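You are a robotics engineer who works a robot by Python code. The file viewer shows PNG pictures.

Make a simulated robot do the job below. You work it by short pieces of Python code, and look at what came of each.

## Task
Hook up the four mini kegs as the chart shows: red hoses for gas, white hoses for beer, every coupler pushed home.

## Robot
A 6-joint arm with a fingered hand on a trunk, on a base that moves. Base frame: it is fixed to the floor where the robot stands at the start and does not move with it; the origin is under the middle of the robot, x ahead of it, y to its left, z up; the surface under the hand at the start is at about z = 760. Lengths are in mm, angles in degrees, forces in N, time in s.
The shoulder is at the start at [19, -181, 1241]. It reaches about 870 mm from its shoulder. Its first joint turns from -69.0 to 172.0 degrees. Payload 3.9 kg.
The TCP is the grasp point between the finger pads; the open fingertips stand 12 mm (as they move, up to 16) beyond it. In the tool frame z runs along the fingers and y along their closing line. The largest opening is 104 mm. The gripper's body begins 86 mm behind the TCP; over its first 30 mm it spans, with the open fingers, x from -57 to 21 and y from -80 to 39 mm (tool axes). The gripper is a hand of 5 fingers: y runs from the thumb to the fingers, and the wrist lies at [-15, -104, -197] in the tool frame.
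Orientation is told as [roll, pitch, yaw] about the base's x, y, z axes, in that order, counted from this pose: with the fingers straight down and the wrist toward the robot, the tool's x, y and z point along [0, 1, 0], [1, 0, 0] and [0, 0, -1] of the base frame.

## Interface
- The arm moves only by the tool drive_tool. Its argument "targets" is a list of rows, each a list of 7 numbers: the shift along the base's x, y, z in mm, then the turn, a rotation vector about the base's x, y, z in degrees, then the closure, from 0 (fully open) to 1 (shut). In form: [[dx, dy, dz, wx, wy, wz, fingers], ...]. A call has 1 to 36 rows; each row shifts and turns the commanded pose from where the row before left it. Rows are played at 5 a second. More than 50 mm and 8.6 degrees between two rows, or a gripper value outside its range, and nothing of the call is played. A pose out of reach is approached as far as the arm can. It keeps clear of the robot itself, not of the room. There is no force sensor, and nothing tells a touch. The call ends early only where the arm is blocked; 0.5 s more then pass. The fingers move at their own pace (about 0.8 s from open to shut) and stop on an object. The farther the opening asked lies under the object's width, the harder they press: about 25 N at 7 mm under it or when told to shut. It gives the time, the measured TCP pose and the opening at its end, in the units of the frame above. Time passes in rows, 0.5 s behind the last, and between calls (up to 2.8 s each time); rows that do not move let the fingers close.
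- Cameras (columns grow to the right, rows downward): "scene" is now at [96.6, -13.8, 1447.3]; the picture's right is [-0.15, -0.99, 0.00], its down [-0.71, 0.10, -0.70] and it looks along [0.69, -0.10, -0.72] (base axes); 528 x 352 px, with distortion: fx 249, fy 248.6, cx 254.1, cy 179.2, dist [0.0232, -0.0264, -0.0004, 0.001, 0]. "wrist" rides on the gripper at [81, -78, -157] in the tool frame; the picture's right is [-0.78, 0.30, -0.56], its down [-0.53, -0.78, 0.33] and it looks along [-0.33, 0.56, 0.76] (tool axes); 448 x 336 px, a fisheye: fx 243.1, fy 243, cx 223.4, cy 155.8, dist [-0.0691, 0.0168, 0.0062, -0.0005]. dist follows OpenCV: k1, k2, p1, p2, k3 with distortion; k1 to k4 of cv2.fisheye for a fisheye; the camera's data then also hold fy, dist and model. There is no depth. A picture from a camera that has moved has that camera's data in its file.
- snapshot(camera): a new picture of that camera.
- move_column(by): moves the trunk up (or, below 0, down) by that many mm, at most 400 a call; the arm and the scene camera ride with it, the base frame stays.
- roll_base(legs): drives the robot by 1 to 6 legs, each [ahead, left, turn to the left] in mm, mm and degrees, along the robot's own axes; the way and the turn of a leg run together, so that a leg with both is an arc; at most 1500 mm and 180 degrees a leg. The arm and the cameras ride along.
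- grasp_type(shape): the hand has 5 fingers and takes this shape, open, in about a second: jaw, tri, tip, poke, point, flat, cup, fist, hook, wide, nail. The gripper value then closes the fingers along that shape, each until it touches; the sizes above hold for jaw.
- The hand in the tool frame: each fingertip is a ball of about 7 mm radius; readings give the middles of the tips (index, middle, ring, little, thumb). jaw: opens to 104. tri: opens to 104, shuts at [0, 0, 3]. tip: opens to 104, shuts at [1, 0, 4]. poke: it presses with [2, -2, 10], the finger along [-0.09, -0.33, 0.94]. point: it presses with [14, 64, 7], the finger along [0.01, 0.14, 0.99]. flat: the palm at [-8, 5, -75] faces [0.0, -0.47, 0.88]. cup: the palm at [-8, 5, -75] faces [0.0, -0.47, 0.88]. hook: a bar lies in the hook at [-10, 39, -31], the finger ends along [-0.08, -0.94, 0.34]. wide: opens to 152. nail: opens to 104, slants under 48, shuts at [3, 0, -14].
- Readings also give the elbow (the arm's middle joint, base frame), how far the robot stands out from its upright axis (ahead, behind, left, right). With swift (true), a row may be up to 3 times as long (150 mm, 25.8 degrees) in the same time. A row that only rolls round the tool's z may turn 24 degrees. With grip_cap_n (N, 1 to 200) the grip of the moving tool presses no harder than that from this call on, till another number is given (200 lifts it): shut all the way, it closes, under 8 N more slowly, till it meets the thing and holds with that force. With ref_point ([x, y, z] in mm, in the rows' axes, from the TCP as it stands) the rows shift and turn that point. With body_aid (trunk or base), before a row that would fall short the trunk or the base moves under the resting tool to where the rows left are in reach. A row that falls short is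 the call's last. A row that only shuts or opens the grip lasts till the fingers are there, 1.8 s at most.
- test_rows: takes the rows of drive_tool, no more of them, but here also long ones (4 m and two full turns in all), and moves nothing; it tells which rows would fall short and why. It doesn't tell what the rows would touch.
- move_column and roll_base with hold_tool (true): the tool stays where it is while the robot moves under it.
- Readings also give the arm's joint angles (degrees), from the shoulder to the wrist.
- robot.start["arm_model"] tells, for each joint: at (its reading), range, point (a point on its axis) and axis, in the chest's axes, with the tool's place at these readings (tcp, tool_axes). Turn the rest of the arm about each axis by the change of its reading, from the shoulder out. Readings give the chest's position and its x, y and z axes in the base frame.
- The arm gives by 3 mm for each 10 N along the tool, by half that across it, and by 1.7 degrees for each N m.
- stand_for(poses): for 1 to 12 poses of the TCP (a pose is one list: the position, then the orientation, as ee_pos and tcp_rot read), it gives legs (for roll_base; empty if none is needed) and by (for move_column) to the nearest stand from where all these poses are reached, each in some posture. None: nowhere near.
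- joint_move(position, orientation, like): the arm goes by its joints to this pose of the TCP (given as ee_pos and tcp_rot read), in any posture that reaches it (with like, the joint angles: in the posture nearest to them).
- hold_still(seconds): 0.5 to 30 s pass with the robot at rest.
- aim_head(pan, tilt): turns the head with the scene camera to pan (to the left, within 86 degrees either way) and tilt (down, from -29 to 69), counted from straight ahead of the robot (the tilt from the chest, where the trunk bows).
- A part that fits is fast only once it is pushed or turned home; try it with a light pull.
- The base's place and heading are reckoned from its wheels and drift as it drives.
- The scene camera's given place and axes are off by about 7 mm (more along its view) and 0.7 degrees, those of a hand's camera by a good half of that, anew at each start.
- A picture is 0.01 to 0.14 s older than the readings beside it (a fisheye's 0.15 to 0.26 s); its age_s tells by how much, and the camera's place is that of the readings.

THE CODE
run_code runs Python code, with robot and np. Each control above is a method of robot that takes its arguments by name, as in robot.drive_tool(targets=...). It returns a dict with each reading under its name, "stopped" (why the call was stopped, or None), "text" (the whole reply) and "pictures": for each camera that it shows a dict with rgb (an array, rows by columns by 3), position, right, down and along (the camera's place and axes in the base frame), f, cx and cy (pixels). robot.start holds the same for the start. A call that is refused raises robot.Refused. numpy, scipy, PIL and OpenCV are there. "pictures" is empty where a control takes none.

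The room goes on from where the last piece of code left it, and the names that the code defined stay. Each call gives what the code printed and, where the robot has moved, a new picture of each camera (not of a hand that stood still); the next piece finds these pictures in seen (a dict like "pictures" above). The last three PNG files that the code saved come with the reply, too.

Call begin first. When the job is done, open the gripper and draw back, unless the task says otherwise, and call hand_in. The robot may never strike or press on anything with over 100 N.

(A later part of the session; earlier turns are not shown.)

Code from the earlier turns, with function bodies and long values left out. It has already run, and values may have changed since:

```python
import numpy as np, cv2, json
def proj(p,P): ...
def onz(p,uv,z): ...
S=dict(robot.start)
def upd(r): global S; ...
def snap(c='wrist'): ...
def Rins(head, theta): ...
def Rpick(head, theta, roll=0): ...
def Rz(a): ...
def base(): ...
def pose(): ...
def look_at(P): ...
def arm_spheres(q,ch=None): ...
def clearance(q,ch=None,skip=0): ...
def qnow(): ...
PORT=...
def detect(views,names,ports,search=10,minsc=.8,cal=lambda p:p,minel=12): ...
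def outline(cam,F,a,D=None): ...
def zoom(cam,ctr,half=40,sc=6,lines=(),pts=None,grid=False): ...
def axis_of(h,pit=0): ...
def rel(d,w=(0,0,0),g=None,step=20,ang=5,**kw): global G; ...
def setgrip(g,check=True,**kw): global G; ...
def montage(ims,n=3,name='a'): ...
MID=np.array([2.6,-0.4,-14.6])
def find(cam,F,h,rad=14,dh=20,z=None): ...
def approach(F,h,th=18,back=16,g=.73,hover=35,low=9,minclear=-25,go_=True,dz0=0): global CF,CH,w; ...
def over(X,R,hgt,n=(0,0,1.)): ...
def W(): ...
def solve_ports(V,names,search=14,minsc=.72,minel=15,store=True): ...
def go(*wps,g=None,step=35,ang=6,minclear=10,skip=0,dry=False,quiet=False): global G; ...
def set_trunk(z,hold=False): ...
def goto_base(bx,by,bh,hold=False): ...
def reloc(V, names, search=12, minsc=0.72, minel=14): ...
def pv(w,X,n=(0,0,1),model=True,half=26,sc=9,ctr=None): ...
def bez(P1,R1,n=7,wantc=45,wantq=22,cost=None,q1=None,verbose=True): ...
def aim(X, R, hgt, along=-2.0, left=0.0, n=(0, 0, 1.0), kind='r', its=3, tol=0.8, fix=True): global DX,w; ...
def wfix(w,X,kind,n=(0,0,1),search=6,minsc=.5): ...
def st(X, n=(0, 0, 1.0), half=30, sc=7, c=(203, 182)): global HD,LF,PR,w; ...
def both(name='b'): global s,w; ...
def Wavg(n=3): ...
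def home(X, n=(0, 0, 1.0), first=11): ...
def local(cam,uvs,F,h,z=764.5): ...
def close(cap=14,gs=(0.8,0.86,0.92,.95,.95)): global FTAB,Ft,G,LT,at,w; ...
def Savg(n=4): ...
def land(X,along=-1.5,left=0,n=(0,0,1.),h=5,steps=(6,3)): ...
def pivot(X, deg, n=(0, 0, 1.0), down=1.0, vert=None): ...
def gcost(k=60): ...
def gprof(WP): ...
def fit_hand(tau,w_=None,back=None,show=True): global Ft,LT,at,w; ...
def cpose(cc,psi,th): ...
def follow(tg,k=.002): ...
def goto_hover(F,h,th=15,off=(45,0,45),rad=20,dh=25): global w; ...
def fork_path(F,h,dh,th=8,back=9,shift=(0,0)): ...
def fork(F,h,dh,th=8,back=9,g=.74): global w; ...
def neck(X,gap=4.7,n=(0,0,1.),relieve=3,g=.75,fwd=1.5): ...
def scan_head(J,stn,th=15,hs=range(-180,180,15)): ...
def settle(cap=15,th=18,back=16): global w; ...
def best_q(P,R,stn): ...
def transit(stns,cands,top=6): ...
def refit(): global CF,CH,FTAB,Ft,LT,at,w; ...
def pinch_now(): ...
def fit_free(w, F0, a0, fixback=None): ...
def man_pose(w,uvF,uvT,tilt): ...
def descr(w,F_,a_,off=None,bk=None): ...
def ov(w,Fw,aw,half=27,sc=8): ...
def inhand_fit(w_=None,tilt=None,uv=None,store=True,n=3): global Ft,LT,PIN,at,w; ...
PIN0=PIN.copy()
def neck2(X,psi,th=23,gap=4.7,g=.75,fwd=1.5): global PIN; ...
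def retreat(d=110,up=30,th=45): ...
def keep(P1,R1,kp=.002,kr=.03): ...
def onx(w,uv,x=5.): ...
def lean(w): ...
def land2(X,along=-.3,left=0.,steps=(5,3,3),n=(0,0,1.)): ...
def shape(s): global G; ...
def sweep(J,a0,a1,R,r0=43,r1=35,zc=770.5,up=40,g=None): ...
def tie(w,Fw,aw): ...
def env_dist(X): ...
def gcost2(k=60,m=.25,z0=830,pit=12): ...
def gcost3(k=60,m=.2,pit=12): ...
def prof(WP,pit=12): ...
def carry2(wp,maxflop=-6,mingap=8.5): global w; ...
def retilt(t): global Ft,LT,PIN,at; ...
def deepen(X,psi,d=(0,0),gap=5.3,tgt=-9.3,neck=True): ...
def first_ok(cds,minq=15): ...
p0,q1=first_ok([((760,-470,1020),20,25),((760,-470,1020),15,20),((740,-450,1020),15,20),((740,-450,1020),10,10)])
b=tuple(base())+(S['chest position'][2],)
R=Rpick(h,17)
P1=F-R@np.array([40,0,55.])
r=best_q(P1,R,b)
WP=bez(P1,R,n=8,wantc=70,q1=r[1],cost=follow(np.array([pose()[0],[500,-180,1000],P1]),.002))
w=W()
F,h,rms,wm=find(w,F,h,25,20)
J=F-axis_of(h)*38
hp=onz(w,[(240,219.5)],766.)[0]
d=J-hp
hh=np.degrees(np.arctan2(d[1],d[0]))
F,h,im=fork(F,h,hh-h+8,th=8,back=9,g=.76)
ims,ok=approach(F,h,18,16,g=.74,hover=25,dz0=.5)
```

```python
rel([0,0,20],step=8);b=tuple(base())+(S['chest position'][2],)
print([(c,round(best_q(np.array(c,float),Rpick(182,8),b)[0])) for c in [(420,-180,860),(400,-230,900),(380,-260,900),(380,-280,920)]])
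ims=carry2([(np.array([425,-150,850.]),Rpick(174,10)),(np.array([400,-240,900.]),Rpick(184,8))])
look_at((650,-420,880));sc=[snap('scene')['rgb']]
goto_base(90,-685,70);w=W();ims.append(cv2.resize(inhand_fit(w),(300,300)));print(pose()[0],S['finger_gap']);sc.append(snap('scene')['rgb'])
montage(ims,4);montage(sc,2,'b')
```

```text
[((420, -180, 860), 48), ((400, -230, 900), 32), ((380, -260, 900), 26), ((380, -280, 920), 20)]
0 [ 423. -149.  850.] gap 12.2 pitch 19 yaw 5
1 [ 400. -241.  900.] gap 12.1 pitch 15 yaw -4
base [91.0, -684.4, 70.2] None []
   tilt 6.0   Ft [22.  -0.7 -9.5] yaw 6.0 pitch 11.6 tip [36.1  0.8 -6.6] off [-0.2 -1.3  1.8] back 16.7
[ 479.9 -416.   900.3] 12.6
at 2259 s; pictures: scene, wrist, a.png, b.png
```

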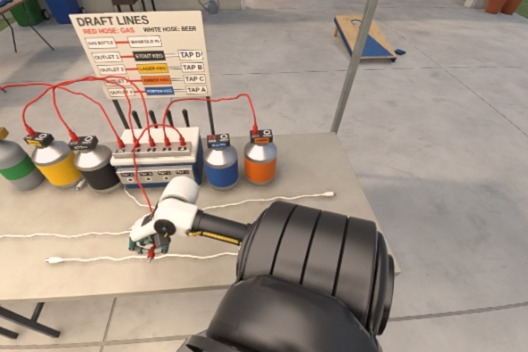

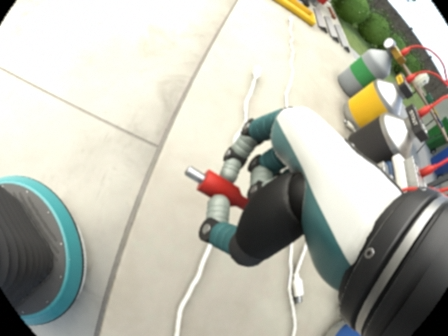

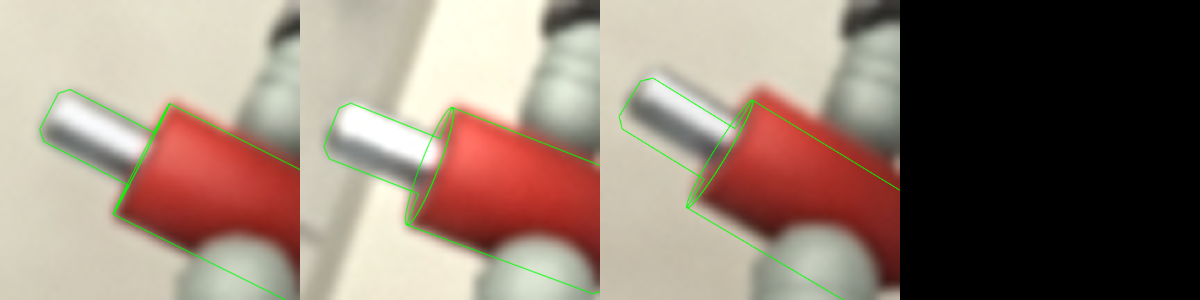

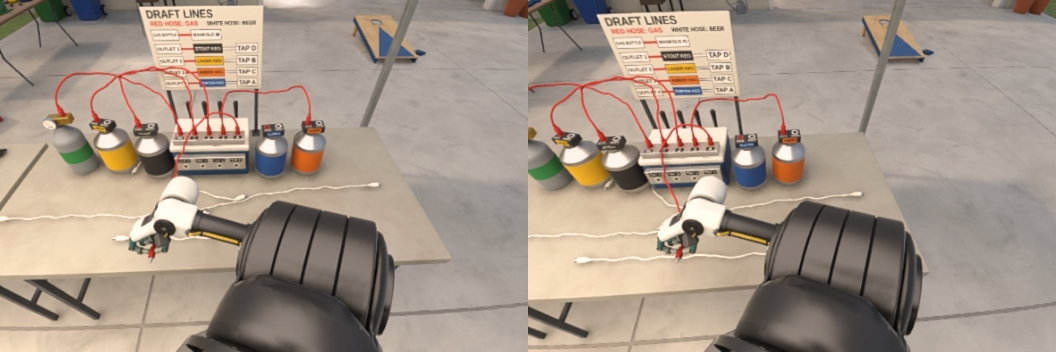

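```python
ims=[inhand_fit(w,6,((205,179),(190,170)))]
ims+=[cv2.resize(i,(432,432)) for i in carry2([(np.array([490,-430,900.]),Rpick(212,8))])]
goto_base(160,-850,68);w=W();ims.append(inhand_fit(w));print(pose()[0],S['finger_gap'],qnow().round());look_at((700,-500,920))
montage(ims,4)
```

```text
tilt 7.1   Ft [ 22.5   0.4 -11.3] yaw 5.2 pitch 10.7 tip [36.7  1.7 -8.6] off [-0.  -0.   0.2] back 17.0
0 [ 491. -430.  901.] gap 12.6 pitch 12 yaw 6
base [160.1, -847.2, 68.0] None []
   tilt 7.7   Ft [ 20.2   0.8 -10.4] yaw 4.4 pitch 11.1 tip [34.4  1.9 -7.6] off [-0.1 -0.6  0.9] back 17.8
[ 569.6 -610.5  899.8] 12.6 [ -2.  39.   0. 110.  68. -78. -36.]
at 2268 s; pictures: scene, wrist, a.png
```

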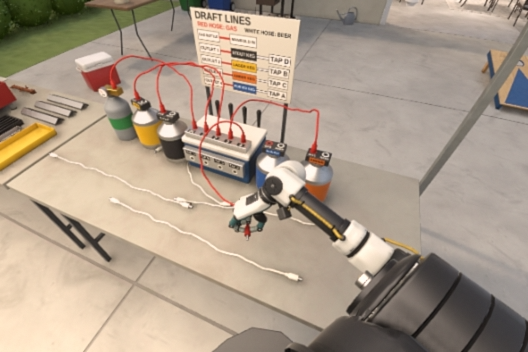

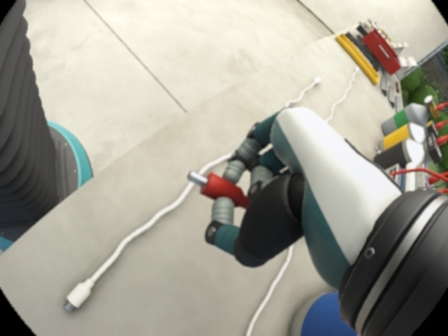

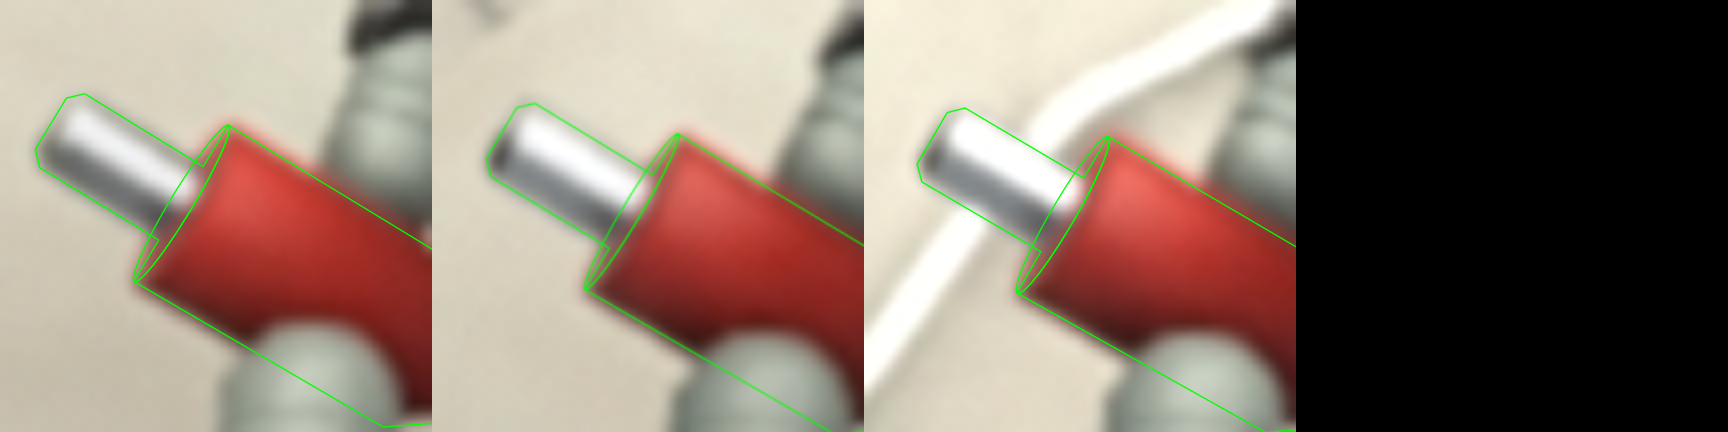

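```python
s=Savg(3);montage([zoom(s,(235,175),70,7)],1)
b=tuple(base())+(S['chest position'][2],)
P0=pose()[0];P1,R1=cpose((780,-600,1130),-5,-6);r=best_q(P1,R1,b);print(r)
fo=follow(np.array([P0,[630,-680,950],[710,-670,1050],P1]),k=.001);gc=gcost3(250)
WP=bez(P1,R1,n=12,cost=lambda p,r:fo(p,r)+gc(p,r),q1=r[1],wantq=18);prof(WP)
```

```text
(np.float64(43.37603317820974), array([ -4.82846594,  31.39113492,   0.        , 104.76606027,
       -57.16227087, -43.37603318,  -9.81963796]))
bez clear 36.0 qual 14.0
   [ 598. -592.  833.] x [-0.91 -0.38  0.19] z [-0.06 -0.32 -0.94] [13, 21, 0, 87, 44, -93, -42] 74.0 [27.]
   [ 578. -591.  809.] x [-0.9  -0.38  0.22] z [ 0.05 -0.59 -0.81] [22, 9, 0, 71, 19, -101, -46] 40.0 [19.]
   [ 571. -601.  820.] x [-0.89 -0.43  0.17] z [ 0.25 -0.75 -0.61] [27, 0, 0, 62, -5, -105, -50] 39.0 [15.]
   [ 587. -612.  848.] x [-0.86 -0.51  0.03] z [ 0.46 -0.8  -0.37] [27, -4, 0, 58, -27, -105, -53] 56.0 [15.]
   [ 616. -624.  883.] x [-0.78 -0.6  -0.15] z [ 0.62 -0.77 -0.13] [24, -6, 0, 58, -47, -102, -54] 78.0 [18.]
   [ 650. -637.  922.] x [-0.64 -0.7  -0.32] z [ 0.71 -0.7   0.11] [18, -5, 0, 62, -64, -96, -54] 104.0 [20.]
   [ 682. -651.  963.] x [-0.43 -0.78 -0.46] z [ 0.74 -0.6   0.31] [12, -2, 0, 68, -77, -88, -52] 138.0 [17.]
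   [ 708. -662. 1006.] x [-0.19 -0.81 -0.55] z [ 0.74 -0.49  0.47] [5, 3, 0, 76, -86, -78, -48] 141.0 [22.]
   [ 730. -666. 1048.] x [ 0.05 -0.78 -0.62] z [ 0.74 -0.39  0.55] [-1, 10, 0, 84, -89, -69, -43] 131.0 [35.]
   [ 750. -660. 1085.] x [ 0.24 -0.64 -0.73] z [ 0.79 -0.31  0.53] [-5, 17, 0, 93, -85, -59, -34] 125.0 [45.]
   [ 771. -640. 1114.] x [ 0.29 -0.38 -0.88] z [ 0.89 -0.22  0.39] [-7, 24, 0, 100, -75, -50, -23] 132.0 [49.]
   [ 794. -606. 1133.] x [ 0.1  -0.01 -0.99] z [ 0.99 -0.09  0.1 ] [-5, 31, 0, 105, -57, -43, -10] 132.0 [43.]
n.down,a.down [(0.96, 0.01), (0.83, -0.05), (0.63, -0.04), (0.37, 0.05), (0.1, 0.17), (-0.17, 0.29), (-0.4, 0.38), (-0.57, 0.44), (-0.66, 0.5), (-0.67, 0.6), (-0.57, 0.78), (-0.31, 0.95)]
at 2268 s; pictures: a.png
```

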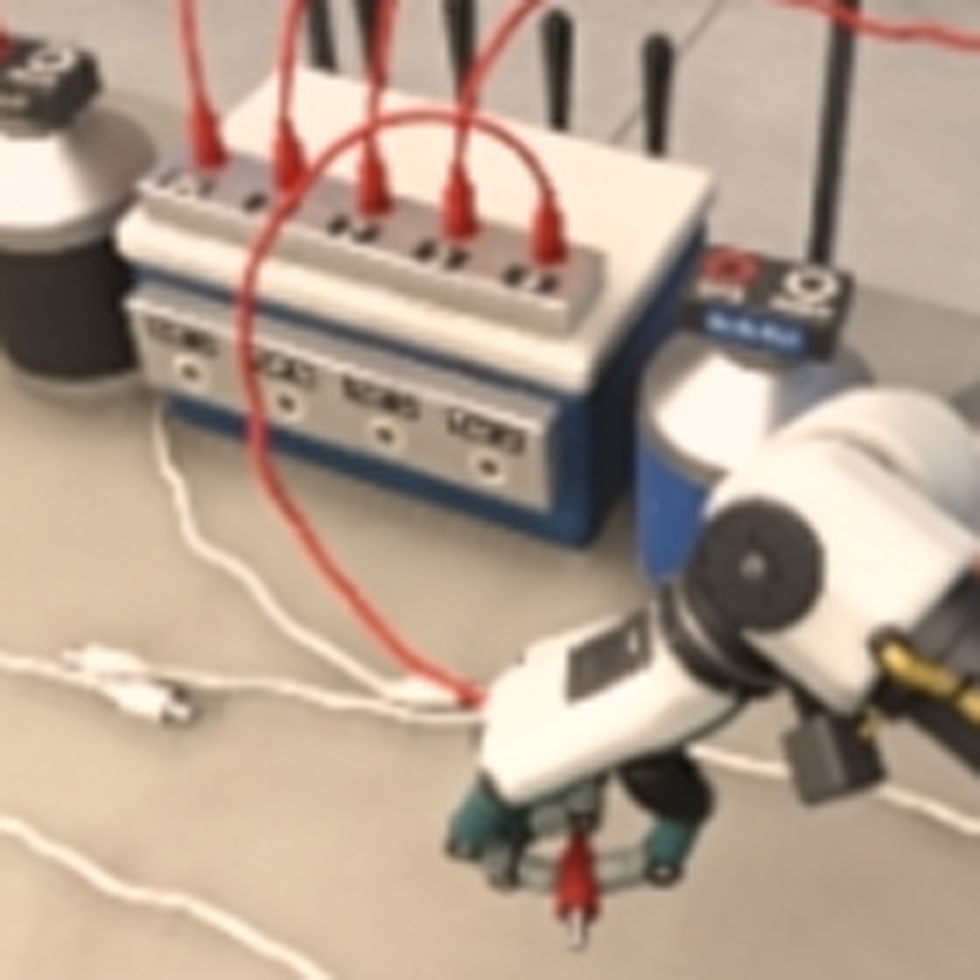

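```python
def gcost4(k=250,m=.2,pit=12,zmin=None):
    p_=np.radians(pit);nt=np.array([-np.sin(p_),0,np.cos(p_)]);a_=np.array([np.cos(p_),0,np.sin(p_)]);z0=pose()[0][2] if zmin is None else zmin
    def c(p,r):
        gn=-(r@nt)[:,2];dn=-(r@a_)[:,2];load=.2+np.clip((p[:,2]-z0-30)/250,0,.5)+np.maximum(dn,0)*1.2
        return k*((np.maximum(gn+m,0)*load)**2).sum()+k*.6*(np.maximum(-gn-.38,0)**2).sum()+.01*(np.maximum(z0-10-p[:,2],0)**2).sum()
    return c
gc=gcost4(250)
WP=bez(P1,R1,n=12,cost=lambda p,r:fo(p,r)+gc(p,r),q1=r[1],wantq=18);prof(WP)
pc=go(*WP,dry=True,skip=3)
if pc['ok'] and pc['margin']>6: ims=carry2(WP);montage(ims,6)
```

```text
bez clear 132.0 qual 16.0
   [ 603. -718.  900.] x [-0.59 -0.8   0.11] z [ 0.2  -0.27 -0.94] [-8, 47, 0, 116, 65, -95, -54] 140.0 [25.]
   [ 636. -775.  910.] x [-0.28 -0.95  0.16] z [ 0.45 -0.27 -0.85] [-14, 51, 0, 121, 58, -103, -70] 143.0 [17.]
   [ 663. -793.  918.] x [-0.04 -0.98  0.18] z [ 0.62 -0.16 -0.77] [-19, 52, 0, 124, 48, -104, -84] 146.0 [16.]
   [ 684. -785.  925.] x [ 0.14 -0.98  0.15] z [ 0.74  0.   -0.68] [-22, 50, 0, 126, 35, -100, -95] 147.0 [20.]
   [ 703. -763.  937.] x [ 0.26 -0.96  0.08] z [ 0.83  0.18 -0.53] [-25, 47, 0, 127, 20, -92, -102] 151.0 [22.]
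   [ 719. -733.  962.] x [ 0.34 -0.94 -0.01] z [ 0.89  0.32 -0.33] [-27, 43, 0, 127, 5, -82, -106] 149.0 [22.]
   [ 728. -704.  998.] x [ 0.39 -0.91 -0.1 ] z [ 0.91  0.4  -0.09] [-27, 38, 0, 126, -10, -70, -105] 144.0 [23.]
   [ 729. -678. 1037.] x [ 0.44 -0.87 -0.22] z [0.9  0.41 0.14] [-26, 34, 0, 124, -25, -59, -98] 155.0 [25.]
   [ 726. -655. 1071.] x [ 0.46 -0.8  -0.38] z [0.88 0.36 0.31] [-24, 30, 0, 120, -38, -49, -86] 157.0 [29.]
   [ 729. -633. 1094.] x [ 0.44 -0.67 -0.59] z [0.89 0.26 0.37] [-19, 28, 0, 116, -48, -42, -68] 153.0 [33.]
   [ 749. -614. 1112.] x [ 0.33 -0.44 -0.84] z [0.94 0.1  0.32] [-13, 28, 0, 111, -55, -40, -43] 149.0 [38.]
   [ 794. -606. 1133.] x [ 0.1  -0.01 -0.99] z [ 0.99 -0.09  0.1 ] [-5, 31, 0, 105, -57, -43, -10] 132.0 [43.]
n.down,a.down [(0.94, 0.09), (0.87, 0.02), (0.79, -0.01), (0.69, -0.0), (0.54, 0.03), (0.32, 0.07), (0.06, 0.12), (-0.18, 0.19), (-0.38, 0.31), (-0.49, 0.5), (-0.48, 0.75), (-0.31, 0.95)]
go 45 {'ok': True, 'margin': 11, 'clear': (135, 'c_amberG', 5), 'dq': 6, 'q': [-4, 30, 0, 104, -57, -43, -11]}
    every row is in reach
0 [ 602. -717.  900.] gap 12.4 pitch 10 yaw 0
1 [ 635. -773.  909.] gap 12.4 pitch 10 yaw 0
2 [ 662. -793.  919.] gap 12.5 pitch 10 yaw 2
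3 [ 684. -786.  926.] gap 12.5 pitch 10 yaw 2
4 [ 702. -762.  937.] gap 12.5 pitch 6 yaw 3
5 [ 720. -732.  962.] gap 12.5 pitch 8 yaw 1
6 [ 728. -704.  997.] gap 12.5 pitch 7 yaw -0
7 [ 729. -678. 1038.] gap 12.5 pitch 9 yaw -3
8 [ 726. -654. 1070.] gap 12.4 pitch 5 yaw -2
9 [ 728. -633. 1096.] gap 11.8 pitch 15 yaw 2
10 [ 750. -614. 1112.] gap 12.3 pitch 19 yaw -10
11 [ 794. -601. 1134.] gap 10.0 pitch 26 yaw -9
at 2306 s; pictures: scene, wrist, a.png
```

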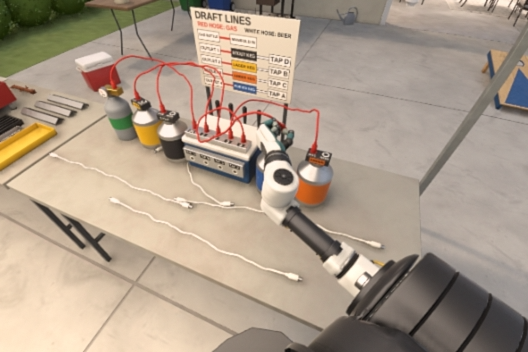

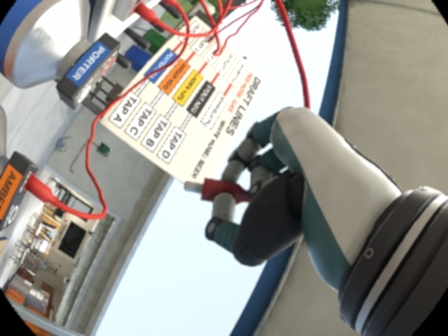

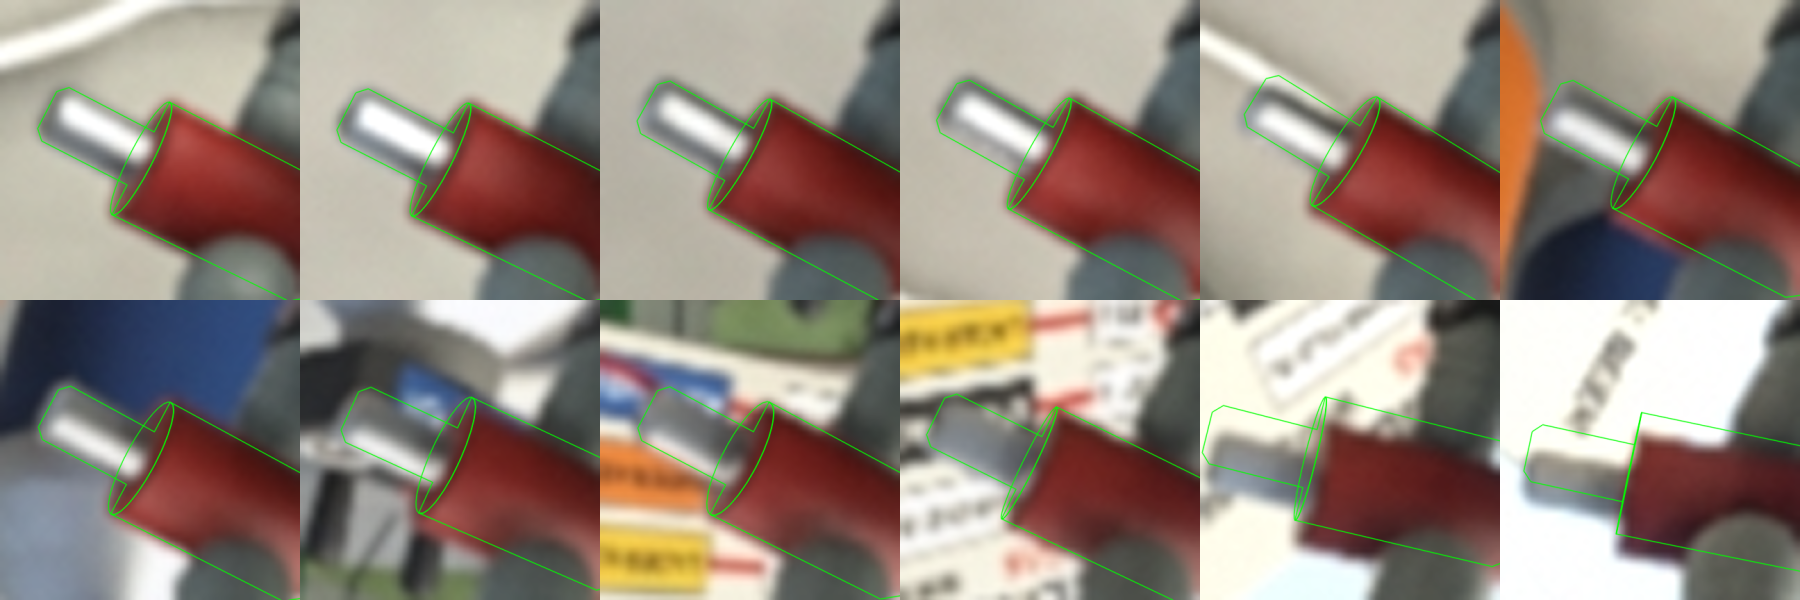

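```python
ims=[cv2.resize(inhand_fit(w,-2,((203.5,189),(185,186))),(300,300))];V=[]
ims+=carry2([cpose((805,-570,1125),3,4)]);set_trunk(1240,hold=True)
for cd in [((820,-545,1115),2,12),((835,-530,1105),18,16),((850,-525,1085),10,20)]:
    ims+=carry2([cpose(*cd)]);V.append(w)
kr=['porterG','porterB'];p0=PORT['porterG'].copy();print(detect(V,kr+['amberB'],PORT,18,.6))
montage(ims,5);montage([v['rgb'] for v in V],3,'b')
```

```text
tilt -2.0   Ft [17.  -2.8 -4.8] yaw -10.1 pitch 28.1 tip [29.6 -5.   2.1] off [-0.9 -0.9  1.4] back 17.6
0 [ 817. -567. 1126.] gap 10.0 pitch 27 yaw -11
trunk 1240.9 None []
0 [ 833. -543. 1112.] gap 10.0 pitch 29 yaw -9
0 [ 847. -526. 1105.] gap 10.0 pitch 31 yaw -12
0 [ 863. -522. 1082.] gap 10.0 pitch 26 yaw -14
[(0, 'porterG', array([100.1794744 , 130.48606079]), 0.7911182045936584), (0, 'porterB', array([ 79.39699129, 166.51656591]), 0.8679141402244568), (1, 'porterG', array([ 94.83326582, 151.55708814]), 0.8417802453041077), (1, 'porterB', array([ 71.32383261, 187.03477495]), 0.8895557522773743), (2, 'porterG', array([116.01450925, 153.79977274]), 0.8164680004119873), (2, 'porterB', array([ 93.10159665, 194.99159877]), 0.8889468312263489)]
at 2316 s; pictures: scene, wrist, a.png, b.png
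```

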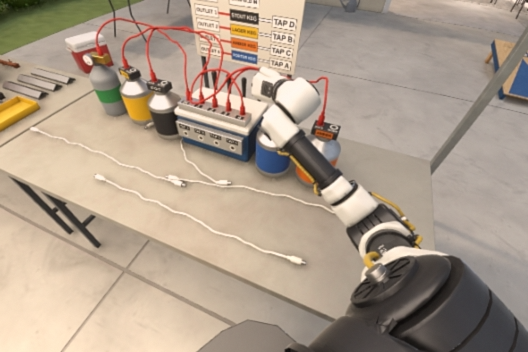

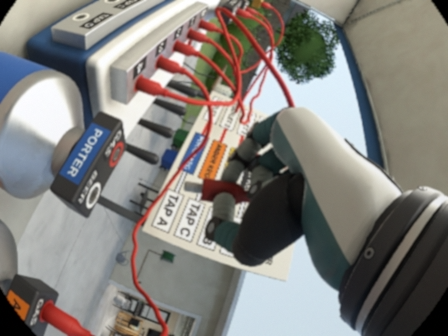

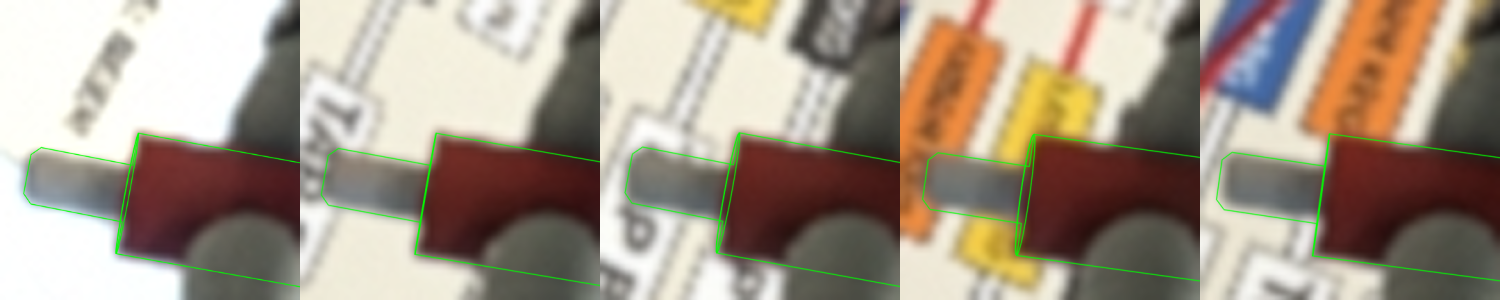

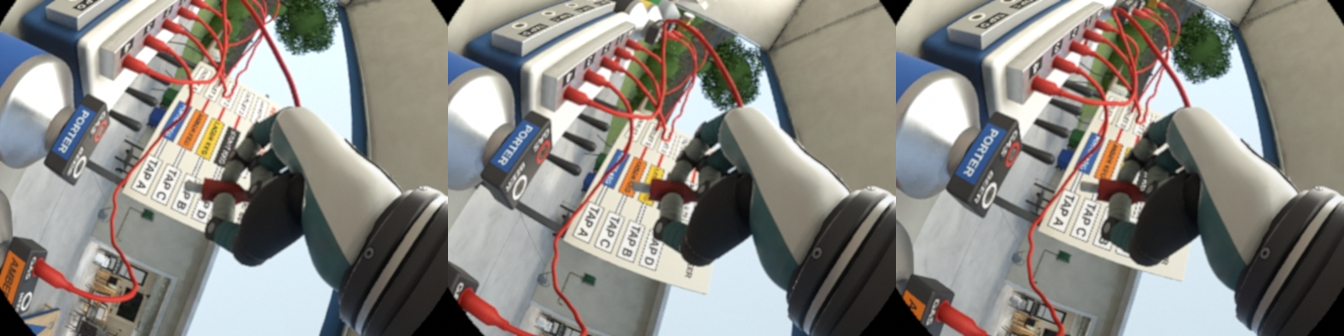

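```python
for cd in [((850,-535,1075),32,20),((850,-515,1070),-8,20)]:
    r=best_q(*cpose(*cd),tuple(base())+(S['chest position'][2],));print(round(r[0]))
    if r[0]>12: ims=carry2([cpose(*cd)]);V.append(w)
x=reloc(V,kr,search=18);x=reloc(V,kr,search=5);pts=solve_ports(V,kr,search=4,store=False);print(PORT['porterG']-p0,PORT['porterG'])
```

```text
15
0 [ 860. -528. 1073.] gap 10.1 pitch 24 yaw -9
53
0 [ 864. -515. 1066.] gap 10.0 pitch 28 yaw -14
reloc [ 1.2  -2.74  0.1  -0.58] n 10 rms 0.31 ['porterB', 'porterG']
reloc [-0.08 -0.02  0.04 -0.23] n 10 rms 0.3 ['porterB', 'porterG']
porterG [ 871.7 -517.7  987.1] moved [-0.8 -0.6  0.5] n 5 rms 0.2
porterB [ 880.1 -558.9  986.9] moved [ 0.8  0.4 -0.5] n 5 rms 0.24
[ 1.4227752  -2.71523535  0.14396491] [ 872.55061024 -517.15687039  986.55353683]
at 2326 s; pictures: scene, wrist
```

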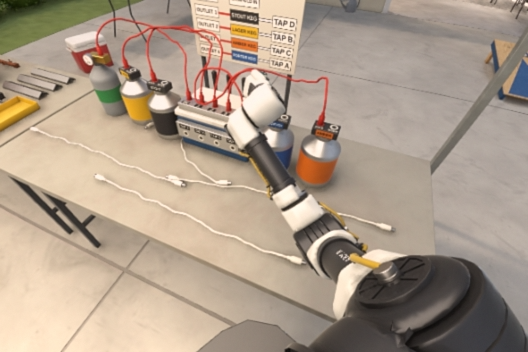

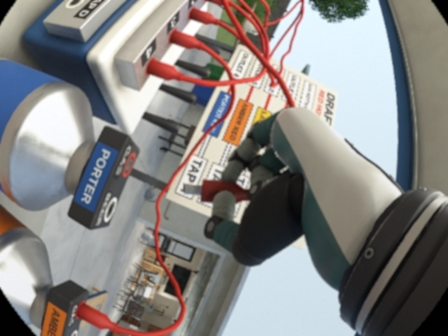

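```python
PORT.update(pts);Xp=PORT['porterG'].copy();DX=np.zeros(3)
R=Rins(8,24)@Rz(9)
go((over(Xp,R,30),R),step=10,ang=3,quiet=True);upd(robot.hold_still(seconds=1));ims2=[inhand_fit()];lean(w)
w2=wfix(w,Xp,'r');DX=w2['P']-w['P'];w2=wfix(w,PORT['porterB'],'w');DX=(DX+w2['P']-w['P'])/2
aim(Xp,R,14,along=0,fix=False,its=1);ims2.append(inhand_fit());lean(w);w2=wfix(w,Xp,'r');w2=wfix(w,PORT['porterB'],'w')
im=aim(Xp,pose()[1],6,along=0,fix=False,its=1);ims2.append(inhand_fit());lean(w);ims2.append(zoom(w,(207,181),27,8,(),None,True))
st(Xp);montage(ims2,4,'b');montage([im,pv(w,Xp,model=False,sc=8)],2)
```

```text
tilt 0.9   Ft [18.5 -4.9 -6.4] yaw -14.6 pitch 26.1 tip [31.1 -8.2  0. ] off [ 0.1  0.2 -0.1] back 18.5
   theta 24  tip points: fwd 1.8 left -5.0 deg
   wrist ring [142.8 177.7] 0.74 [ 0.6 -0.7  0.9]
   wrist ring [128.4 230.2] 0.85 [ 0.3 -0.4  0.8]
   tip err fwd 5.1 left 0.8 up -17.3
   tip err fwd -1.6 left 1.5 up -1.0
   tilt 22.7   Ft [ 18.6  -6.3 -13.4] yaw -20.1 pitch 5.8 tip [ 32.2 -11.3 -11.9] off [ 0.3  0.5 -0.7] back 17.1
   theta 24  tip points: fwd -17.7 left -10.8 deg
   wrist ring [163.  180.4] 0.5 [-0.   0.1  0.2]
   wrist ring [149.2 235.6] 0.67 [-0.1  0.5  0.1]
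   tip err fwd 10.1 left 4.4 up -12.4
   tip err fwd 0.8 left -0.7 up 0.5
   tilt 31.5   Ft [ 15.3  -6.7 -14.3] yaw -24.0 pitch -1.0 tip [ 28.5 -12.6 -14.5] off [-0.  -0.1  0.4] back 14.1
   theta 24  tip points: fwd -24.1 left -14.6 deg
pinch fwd,left,up [ 9.9  5.9 34.8] | model tip [-1.8 -1.3  9.7] gap 6.1 idx [3.3, 10.1, -14.0] th [1.5, -11.2, -14.8]
at 2340 s; pictures: scene, wrist, b.png, a.png
```

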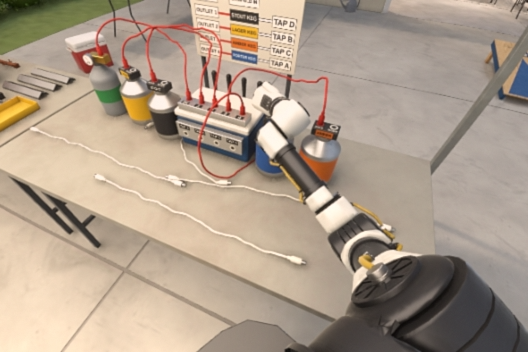

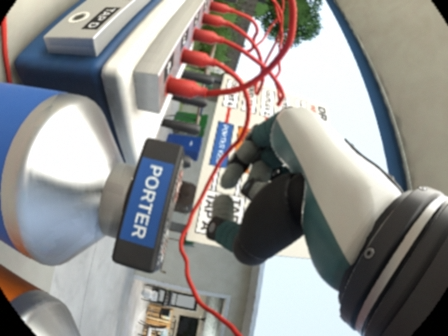

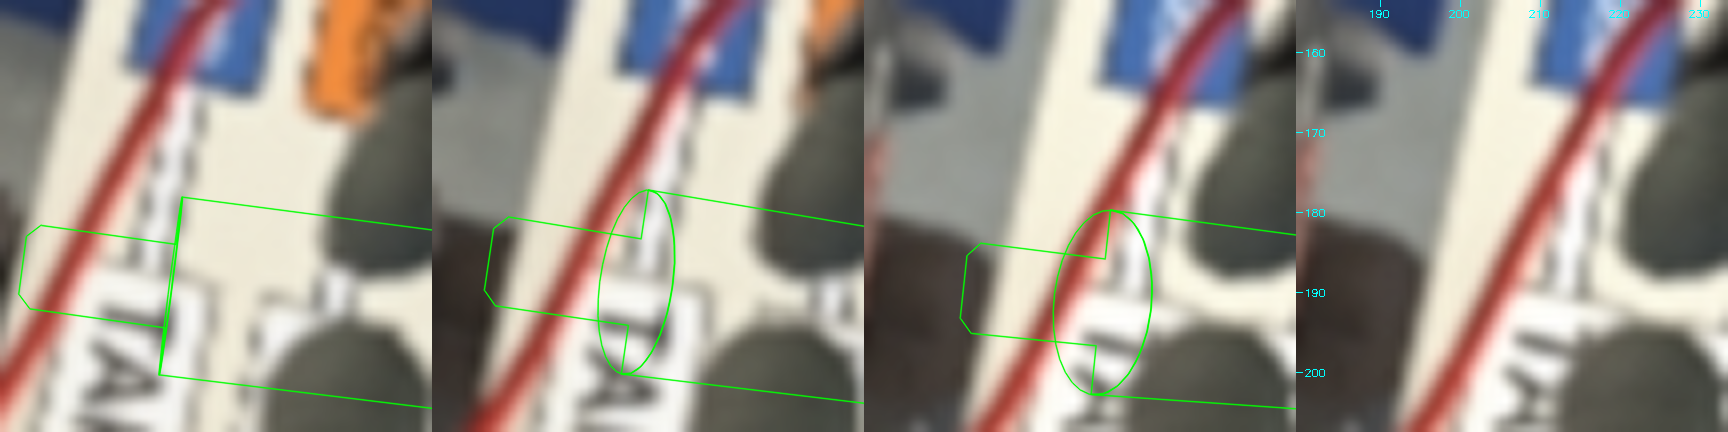

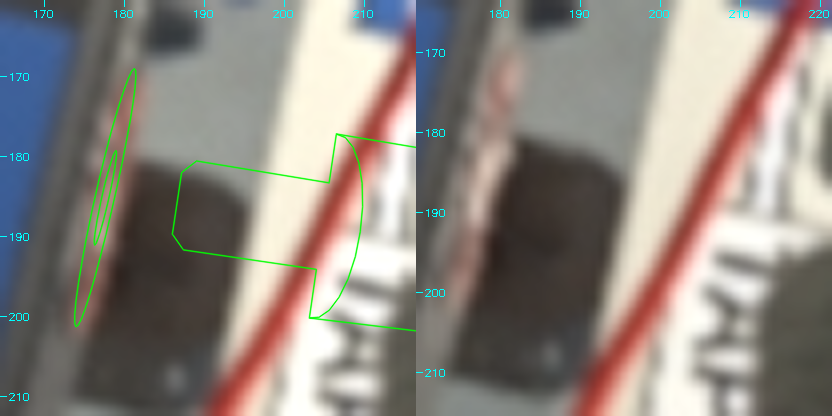

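```python
setgrip(.74);P,R=pose();go((P+[-30,-10,40],Rins(8,30)),quiet=True)
p0,q1=first_ok([((740,-600,1080),25,45),((760,-600,1080),15,40)]);WP=bez(*p0,n=3,wantc=50,q1=q1,cost=keep(*p0),verbose=False);go(*WP,quiet=True)
s=Savg(3);SS=s;w=Wavg(2);montage([zoom(s,(235,140),60,7),cv2.resize(w['rgb'],(1120,840),interpolation=cv2.INTER_CUBIC)],2)
```

```text
Traceback (most recent call last):
  File "code388", line 2, in <module>
    p0,q1=first_ok([((740,-600,1080),25,45),((760,-600,1080),15,40)]);WP=bez(*p0,n=3,wantc=50,q1=q1,cost=keep(*p0),verbose=False);go(*WP,quiet=True)
    ^^^^^
TypeError: cannot unpack non-iterable NoneType object
at 2342 s; pictures: scene, wrist
```

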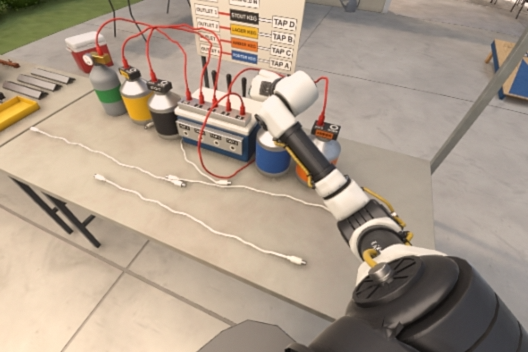

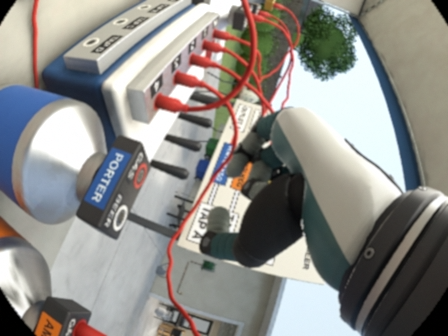

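```python
set_trunk(1320)
p0,q1=first_ok([((740,-470,1020),0,55),((740,-470,1020),-10,50),((740,-450,1020),0,40),((760,-450,1050),-5,40)]);WP=bez(*p0,n=4,wantc=60,q1=q1,cost=keep(*p0));go(*WP,quiet=True)
s=Savg(3);SS=s;w=Wavg(2);montage([zoom(s,(235,175),60,7),cv2.resize(w['rgb'],(1120,840),interpolation=cv2.INTER_CUBIC)],2)
```

```text
trunk 1320.7 None []
bez clear 94.0 qual 44.0
   [ 840. -507. 1107.] x [-0.58 -0.06 -0.81] z [ 0.81  0.09 -0.58] [23, 34, 0, 99, 12, -63, -43] 119.0 [49.]
   [ 814. -495. 1078.] x [-0.66 -0.05 -0.75] z [ 0.75  0.06 -0.66] [24, 28, 0, 98, 10, -66, -41] 101.0 [51.]
   [ 784. -484. 1048.] x [-0.74 -0.03 -0.67] z [ 0.67  0.03 -0.74] [24, 23, 0, 97, 7, -69, -38] 94.0 [51.]
   [ 750. -474. 1010.] x [-0.82  0.01 -0.57] z [ 0.57  0.   -0.82] [24, 18, 0, 95, 6, -72, -33] 105.0 [46.]
at 2346 s; pictures: scene, wrist, a.png
```

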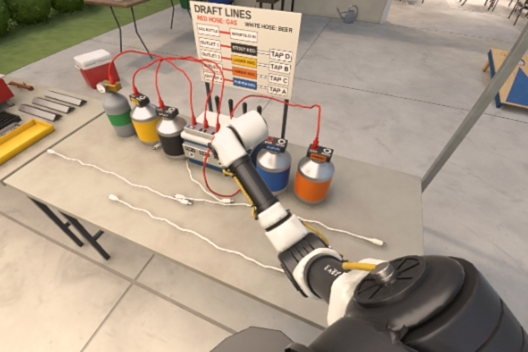

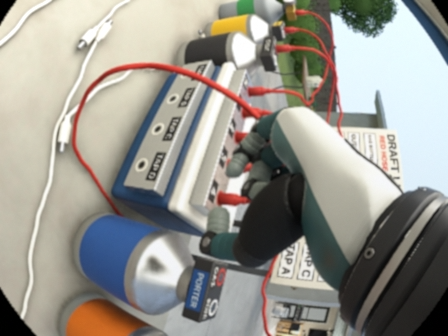

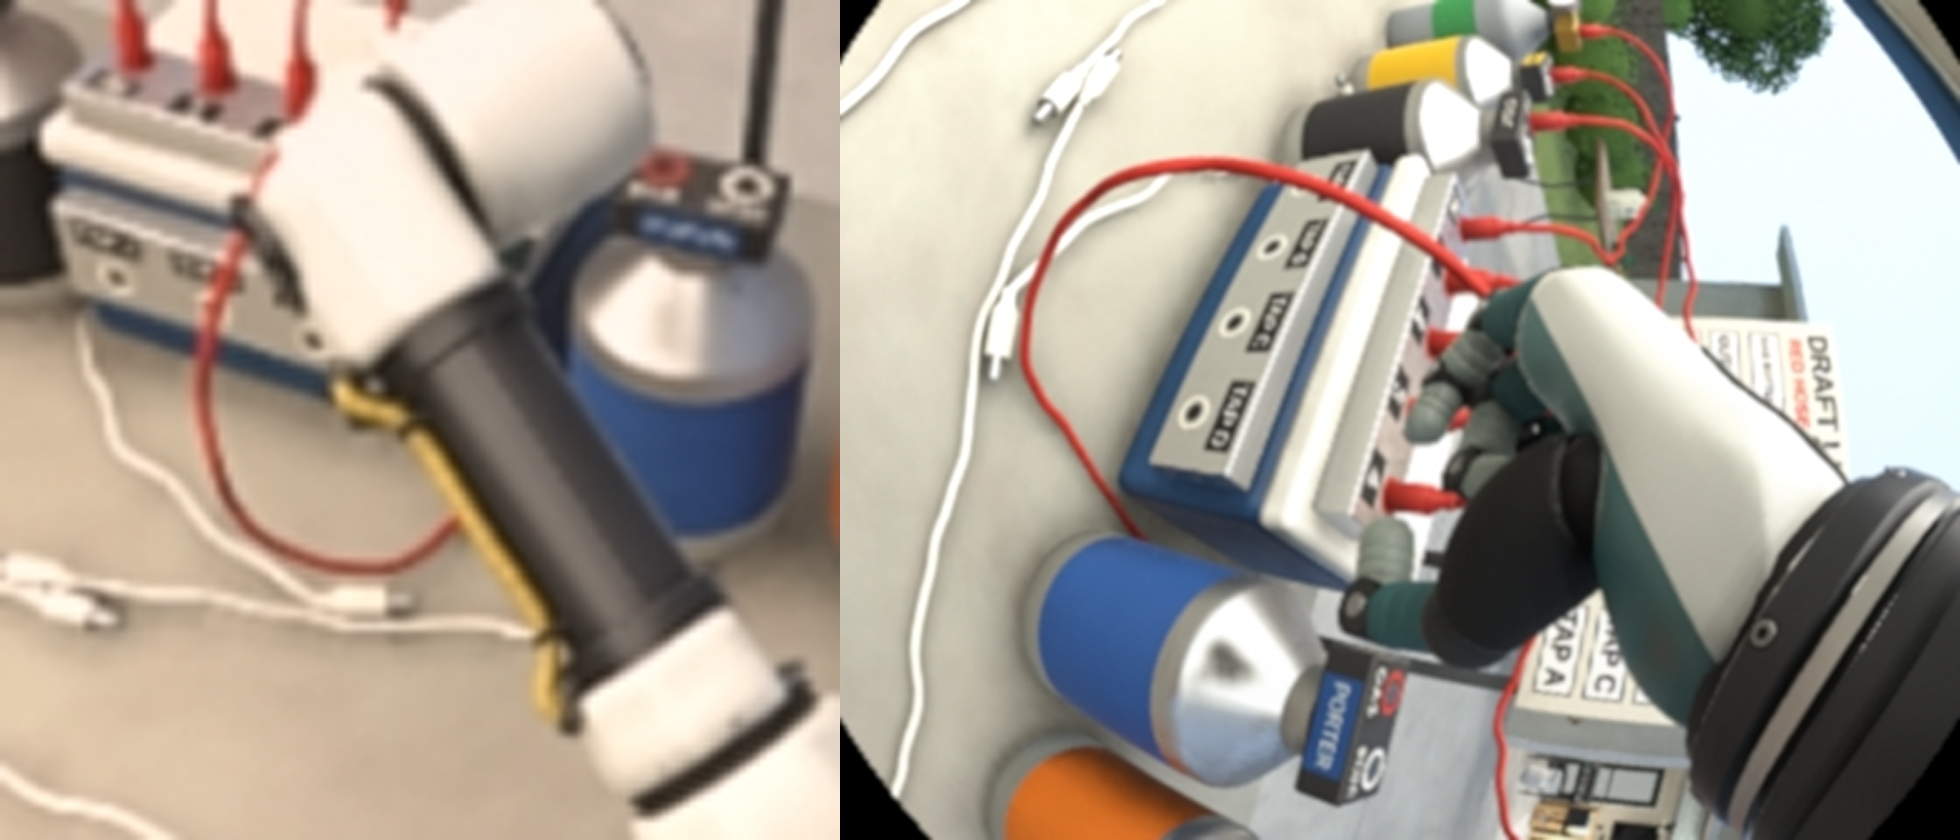

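```python
def redtrace(cam,uv0,rad=5):
    im=cam['rgb'].astype(float);f=np.maximum(im[...,0]-(im[...,1]+im[...,2])/2-35,0);u,v=np.round(uv0).astype(int)
    U,Vv=np.meshgrid(np.arange(u-rad,u+rad+1),np.arange(v-rad,v+rad+1));k=f[Vv,U]*(np.hypot(U-u,Vv-v)<=rad)
    return np.array([(U*k).sum(),(Vv*k).sum()])/max(k.sum(),1e-6)
uvs=[redtrace(w,p) for p in [(86,90),(77,115),(74,140),(82,163),(92,178),(104,195),(116,210)]]
Pw=onz(w,uvs,764.5);print(np.round(uvs,1));print(Pw.round())
im=zoom(s,(235,185),45,10,(),proj(s,Pw),True);montage([im],1)
```

```text
[[ 87.7  90.6]
 [ 77.1 115.1]
 [ 73.6 140. ]
 [ 82.9 162.3]
 [ 93.7 177. ]
 [104.6 193.9]
 [115.4 209.2]]
[[ 694. -354.  764.]
 [ 707. -395.  764.]
 [ 727. -427.  764.]
 [ 763. -442.  764.]
 [ 795. -447.  764.]
 [ 831. -457.  764.]
 [ 869. -466.  764.]]
at 2346 s; pictures: a.png
```

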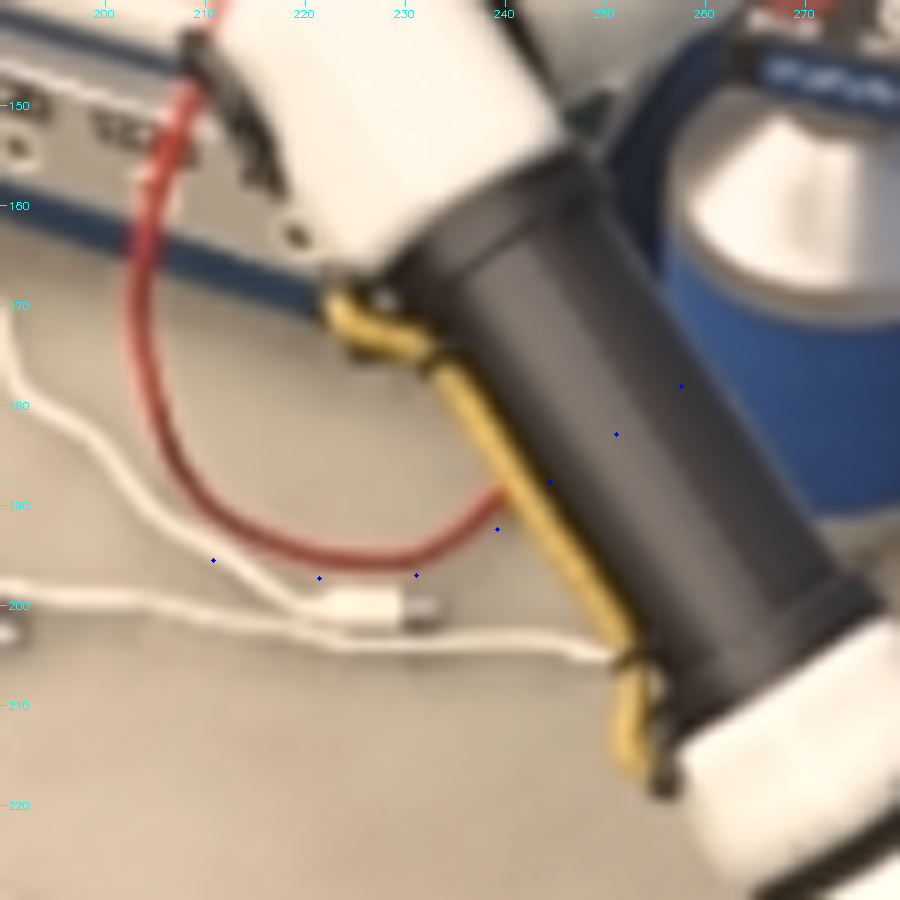

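```python
print({k:PORT[k].round() for k in ['tapA','tapD','o4']});b=tuple(base())+(S['chest position'][2],)
Hp=np.array([733,-431,764.5])
for hh,th in [(135,0),(135,10),(150,0),(150,10),(120,5)]:
    R=Rpick(hh,th);P=Hp+[0,0,3.5]-R@MID;r=best_q(P,R,b);X,rr=arm_spheres(r[1]);D=env_dist(X);D.pop('table')
    print(hh,th,round(r[0]),min((round((D[k]-rr).min()),k) for k in D))
R=Rpick(138,3);P=Hp-R@np.array([35,0,45.]);r=best_q(P,R,b);WP=bez(P,R,n=5,wantc=45,q1=r[1],cost=follow(np.array([pose()[0],[690,-480,900],P]),.003));go(*WP,quiet=True)
w=Wavg(2);montage([zoom(w,proj(w,Hp)[0],80,5,(),proj(w,Pw),True)],1)
```

```text
{'tapA': array([ 793., -206.,  842.]), 'tapD': array([ 810., -403.,  843.]), 'o4': array([ 880., -406.,  947.])}
135 0 4 (9, 'panel')
135 10 8 (7, 'panel')
150 0 3 (5, 'panel')
Traceback (most recent call last):
  File "code391", line 4, in <module>
    R=Rpick(hh,th);P=Hp+[0,0,3.5]-R@MID;r=best_q(P,R,b);X,rr=arm_spheres(r[1]);D=env_dist(X);D.pop('table')
                                                             ~~~~~~~~~~~^^^^^^
  File "code19", line 19, in arm_spheres
    P,R,pts=fk(q,ch,True)
            ~~^^^^^^^^^^^
  File "code3", line 22, in fk
    c,C=ch or chest(); o=fk_chest(q,True)
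                         ~~~~~~~~^^^^^^^^
  File "code3", line 14, in fk_chest
    Ri=rodr(AX[i],np.radians(q[i]-AT[i])); ti=PT[i]-Ri@PT[i]
                             ~^^^
TypeError: 'NoneType' object is not subscriptable
at 2346 s; pictures: none, as the robot has not moved
```

```python
set_trunk(1220,hold=True);b=tuple(base())+(S['chest position'][2],)
for hh,th in [(135,0),(135,10),(150,0),(150,10),(120,5)]:
    R=Rpick(hh,th);P=Hp+[0,0,3.5]-R@MID;r=best_q(P,R,b);X,rr=arm_spheres(r[1]);D=env_dist(X);D.pop('table')
    print(hh,th,round(r[0]),min((round((D[k]-rr).min()),k) for k in D))
R=Rpick(138,0);P=Hp-R@np.array([35,0,45.]);r=best_q(P,R,b);WP=bez(P,R,n=5,wantc=45,q1=r[1],cost=follow(np.array([pose()[0],[690,-480,900],P]),.003))
print(clearance(r[1]))
```

```text
trunk 1221.8 None []
135 0 40 (10, 'panel')
135 10 44 (8, 'panel')
150 0 44 (6, 'panel')
150 10 44 (3, 'panel')
120 5 39 (19, 'panel')
bez clear -2.0 qual 31.0
   [ 718. -475.  959.] x [-0.89  0.11 -0.44] z [ 0.44 -0.06 -0.9 ] [30, 17, 0, 103, 6, -88, -24] 102.0 [32.]
   [ 703. -478.  920.] x [-0.91  0.24 -0.33] z [ 0.32 -0.08 -0.94] [28, 16, 0, 102, 4, -87, -14] 87.0 [33.]
   [ 703. -476.  888.] x [-0.9   0.38 -0.23] z [ 0.22 -0.08 -0.97] [26, 15, 0, 97, 4, -83, -4] 65.0 [37.]
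   [ 721. -466.  854.] x [-0.84  0.52 -0.13] z [ 0.11 -0.06 -0.99] [27, 16, 0, 89, 4, -77, 6] 37.0 [43.]
   [ 757. -458.  810.] x [-0.74  0.67  0.  ] z [-0.  0. -1.] [30, 18, 0, 75, 7, -67, 16] -2.0 [46.]
(-2, 'box', 7)
at 2348 s; pictures: scene, wrist
```

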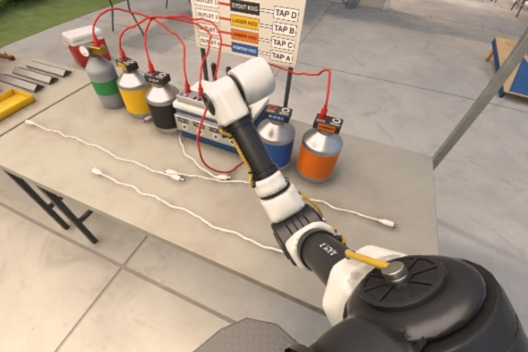

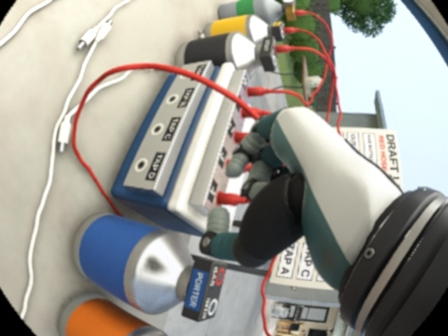

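```python
R=Rpick(128,0);P=Hp+[-12,0,35];r=best_q(P,R,b);print(clearance(r[1]));WP=bez(P,R,n=5,wantc=45,q1=r[1],cost=follow(np.array([pose()[0],[690,-470,900],P]),.003),verbose=False);go(*WP,quiet=True)
w=Wavg(2);montage([zoom(w,proj(w,Hp)[0],80,5,(),proj(w,Pw),True)],1)
```

```text
(26, 'panel', 7)
bez clear 26.0 qual 31.0
at 2352 s; pictures: scene, wrist, a.png
```

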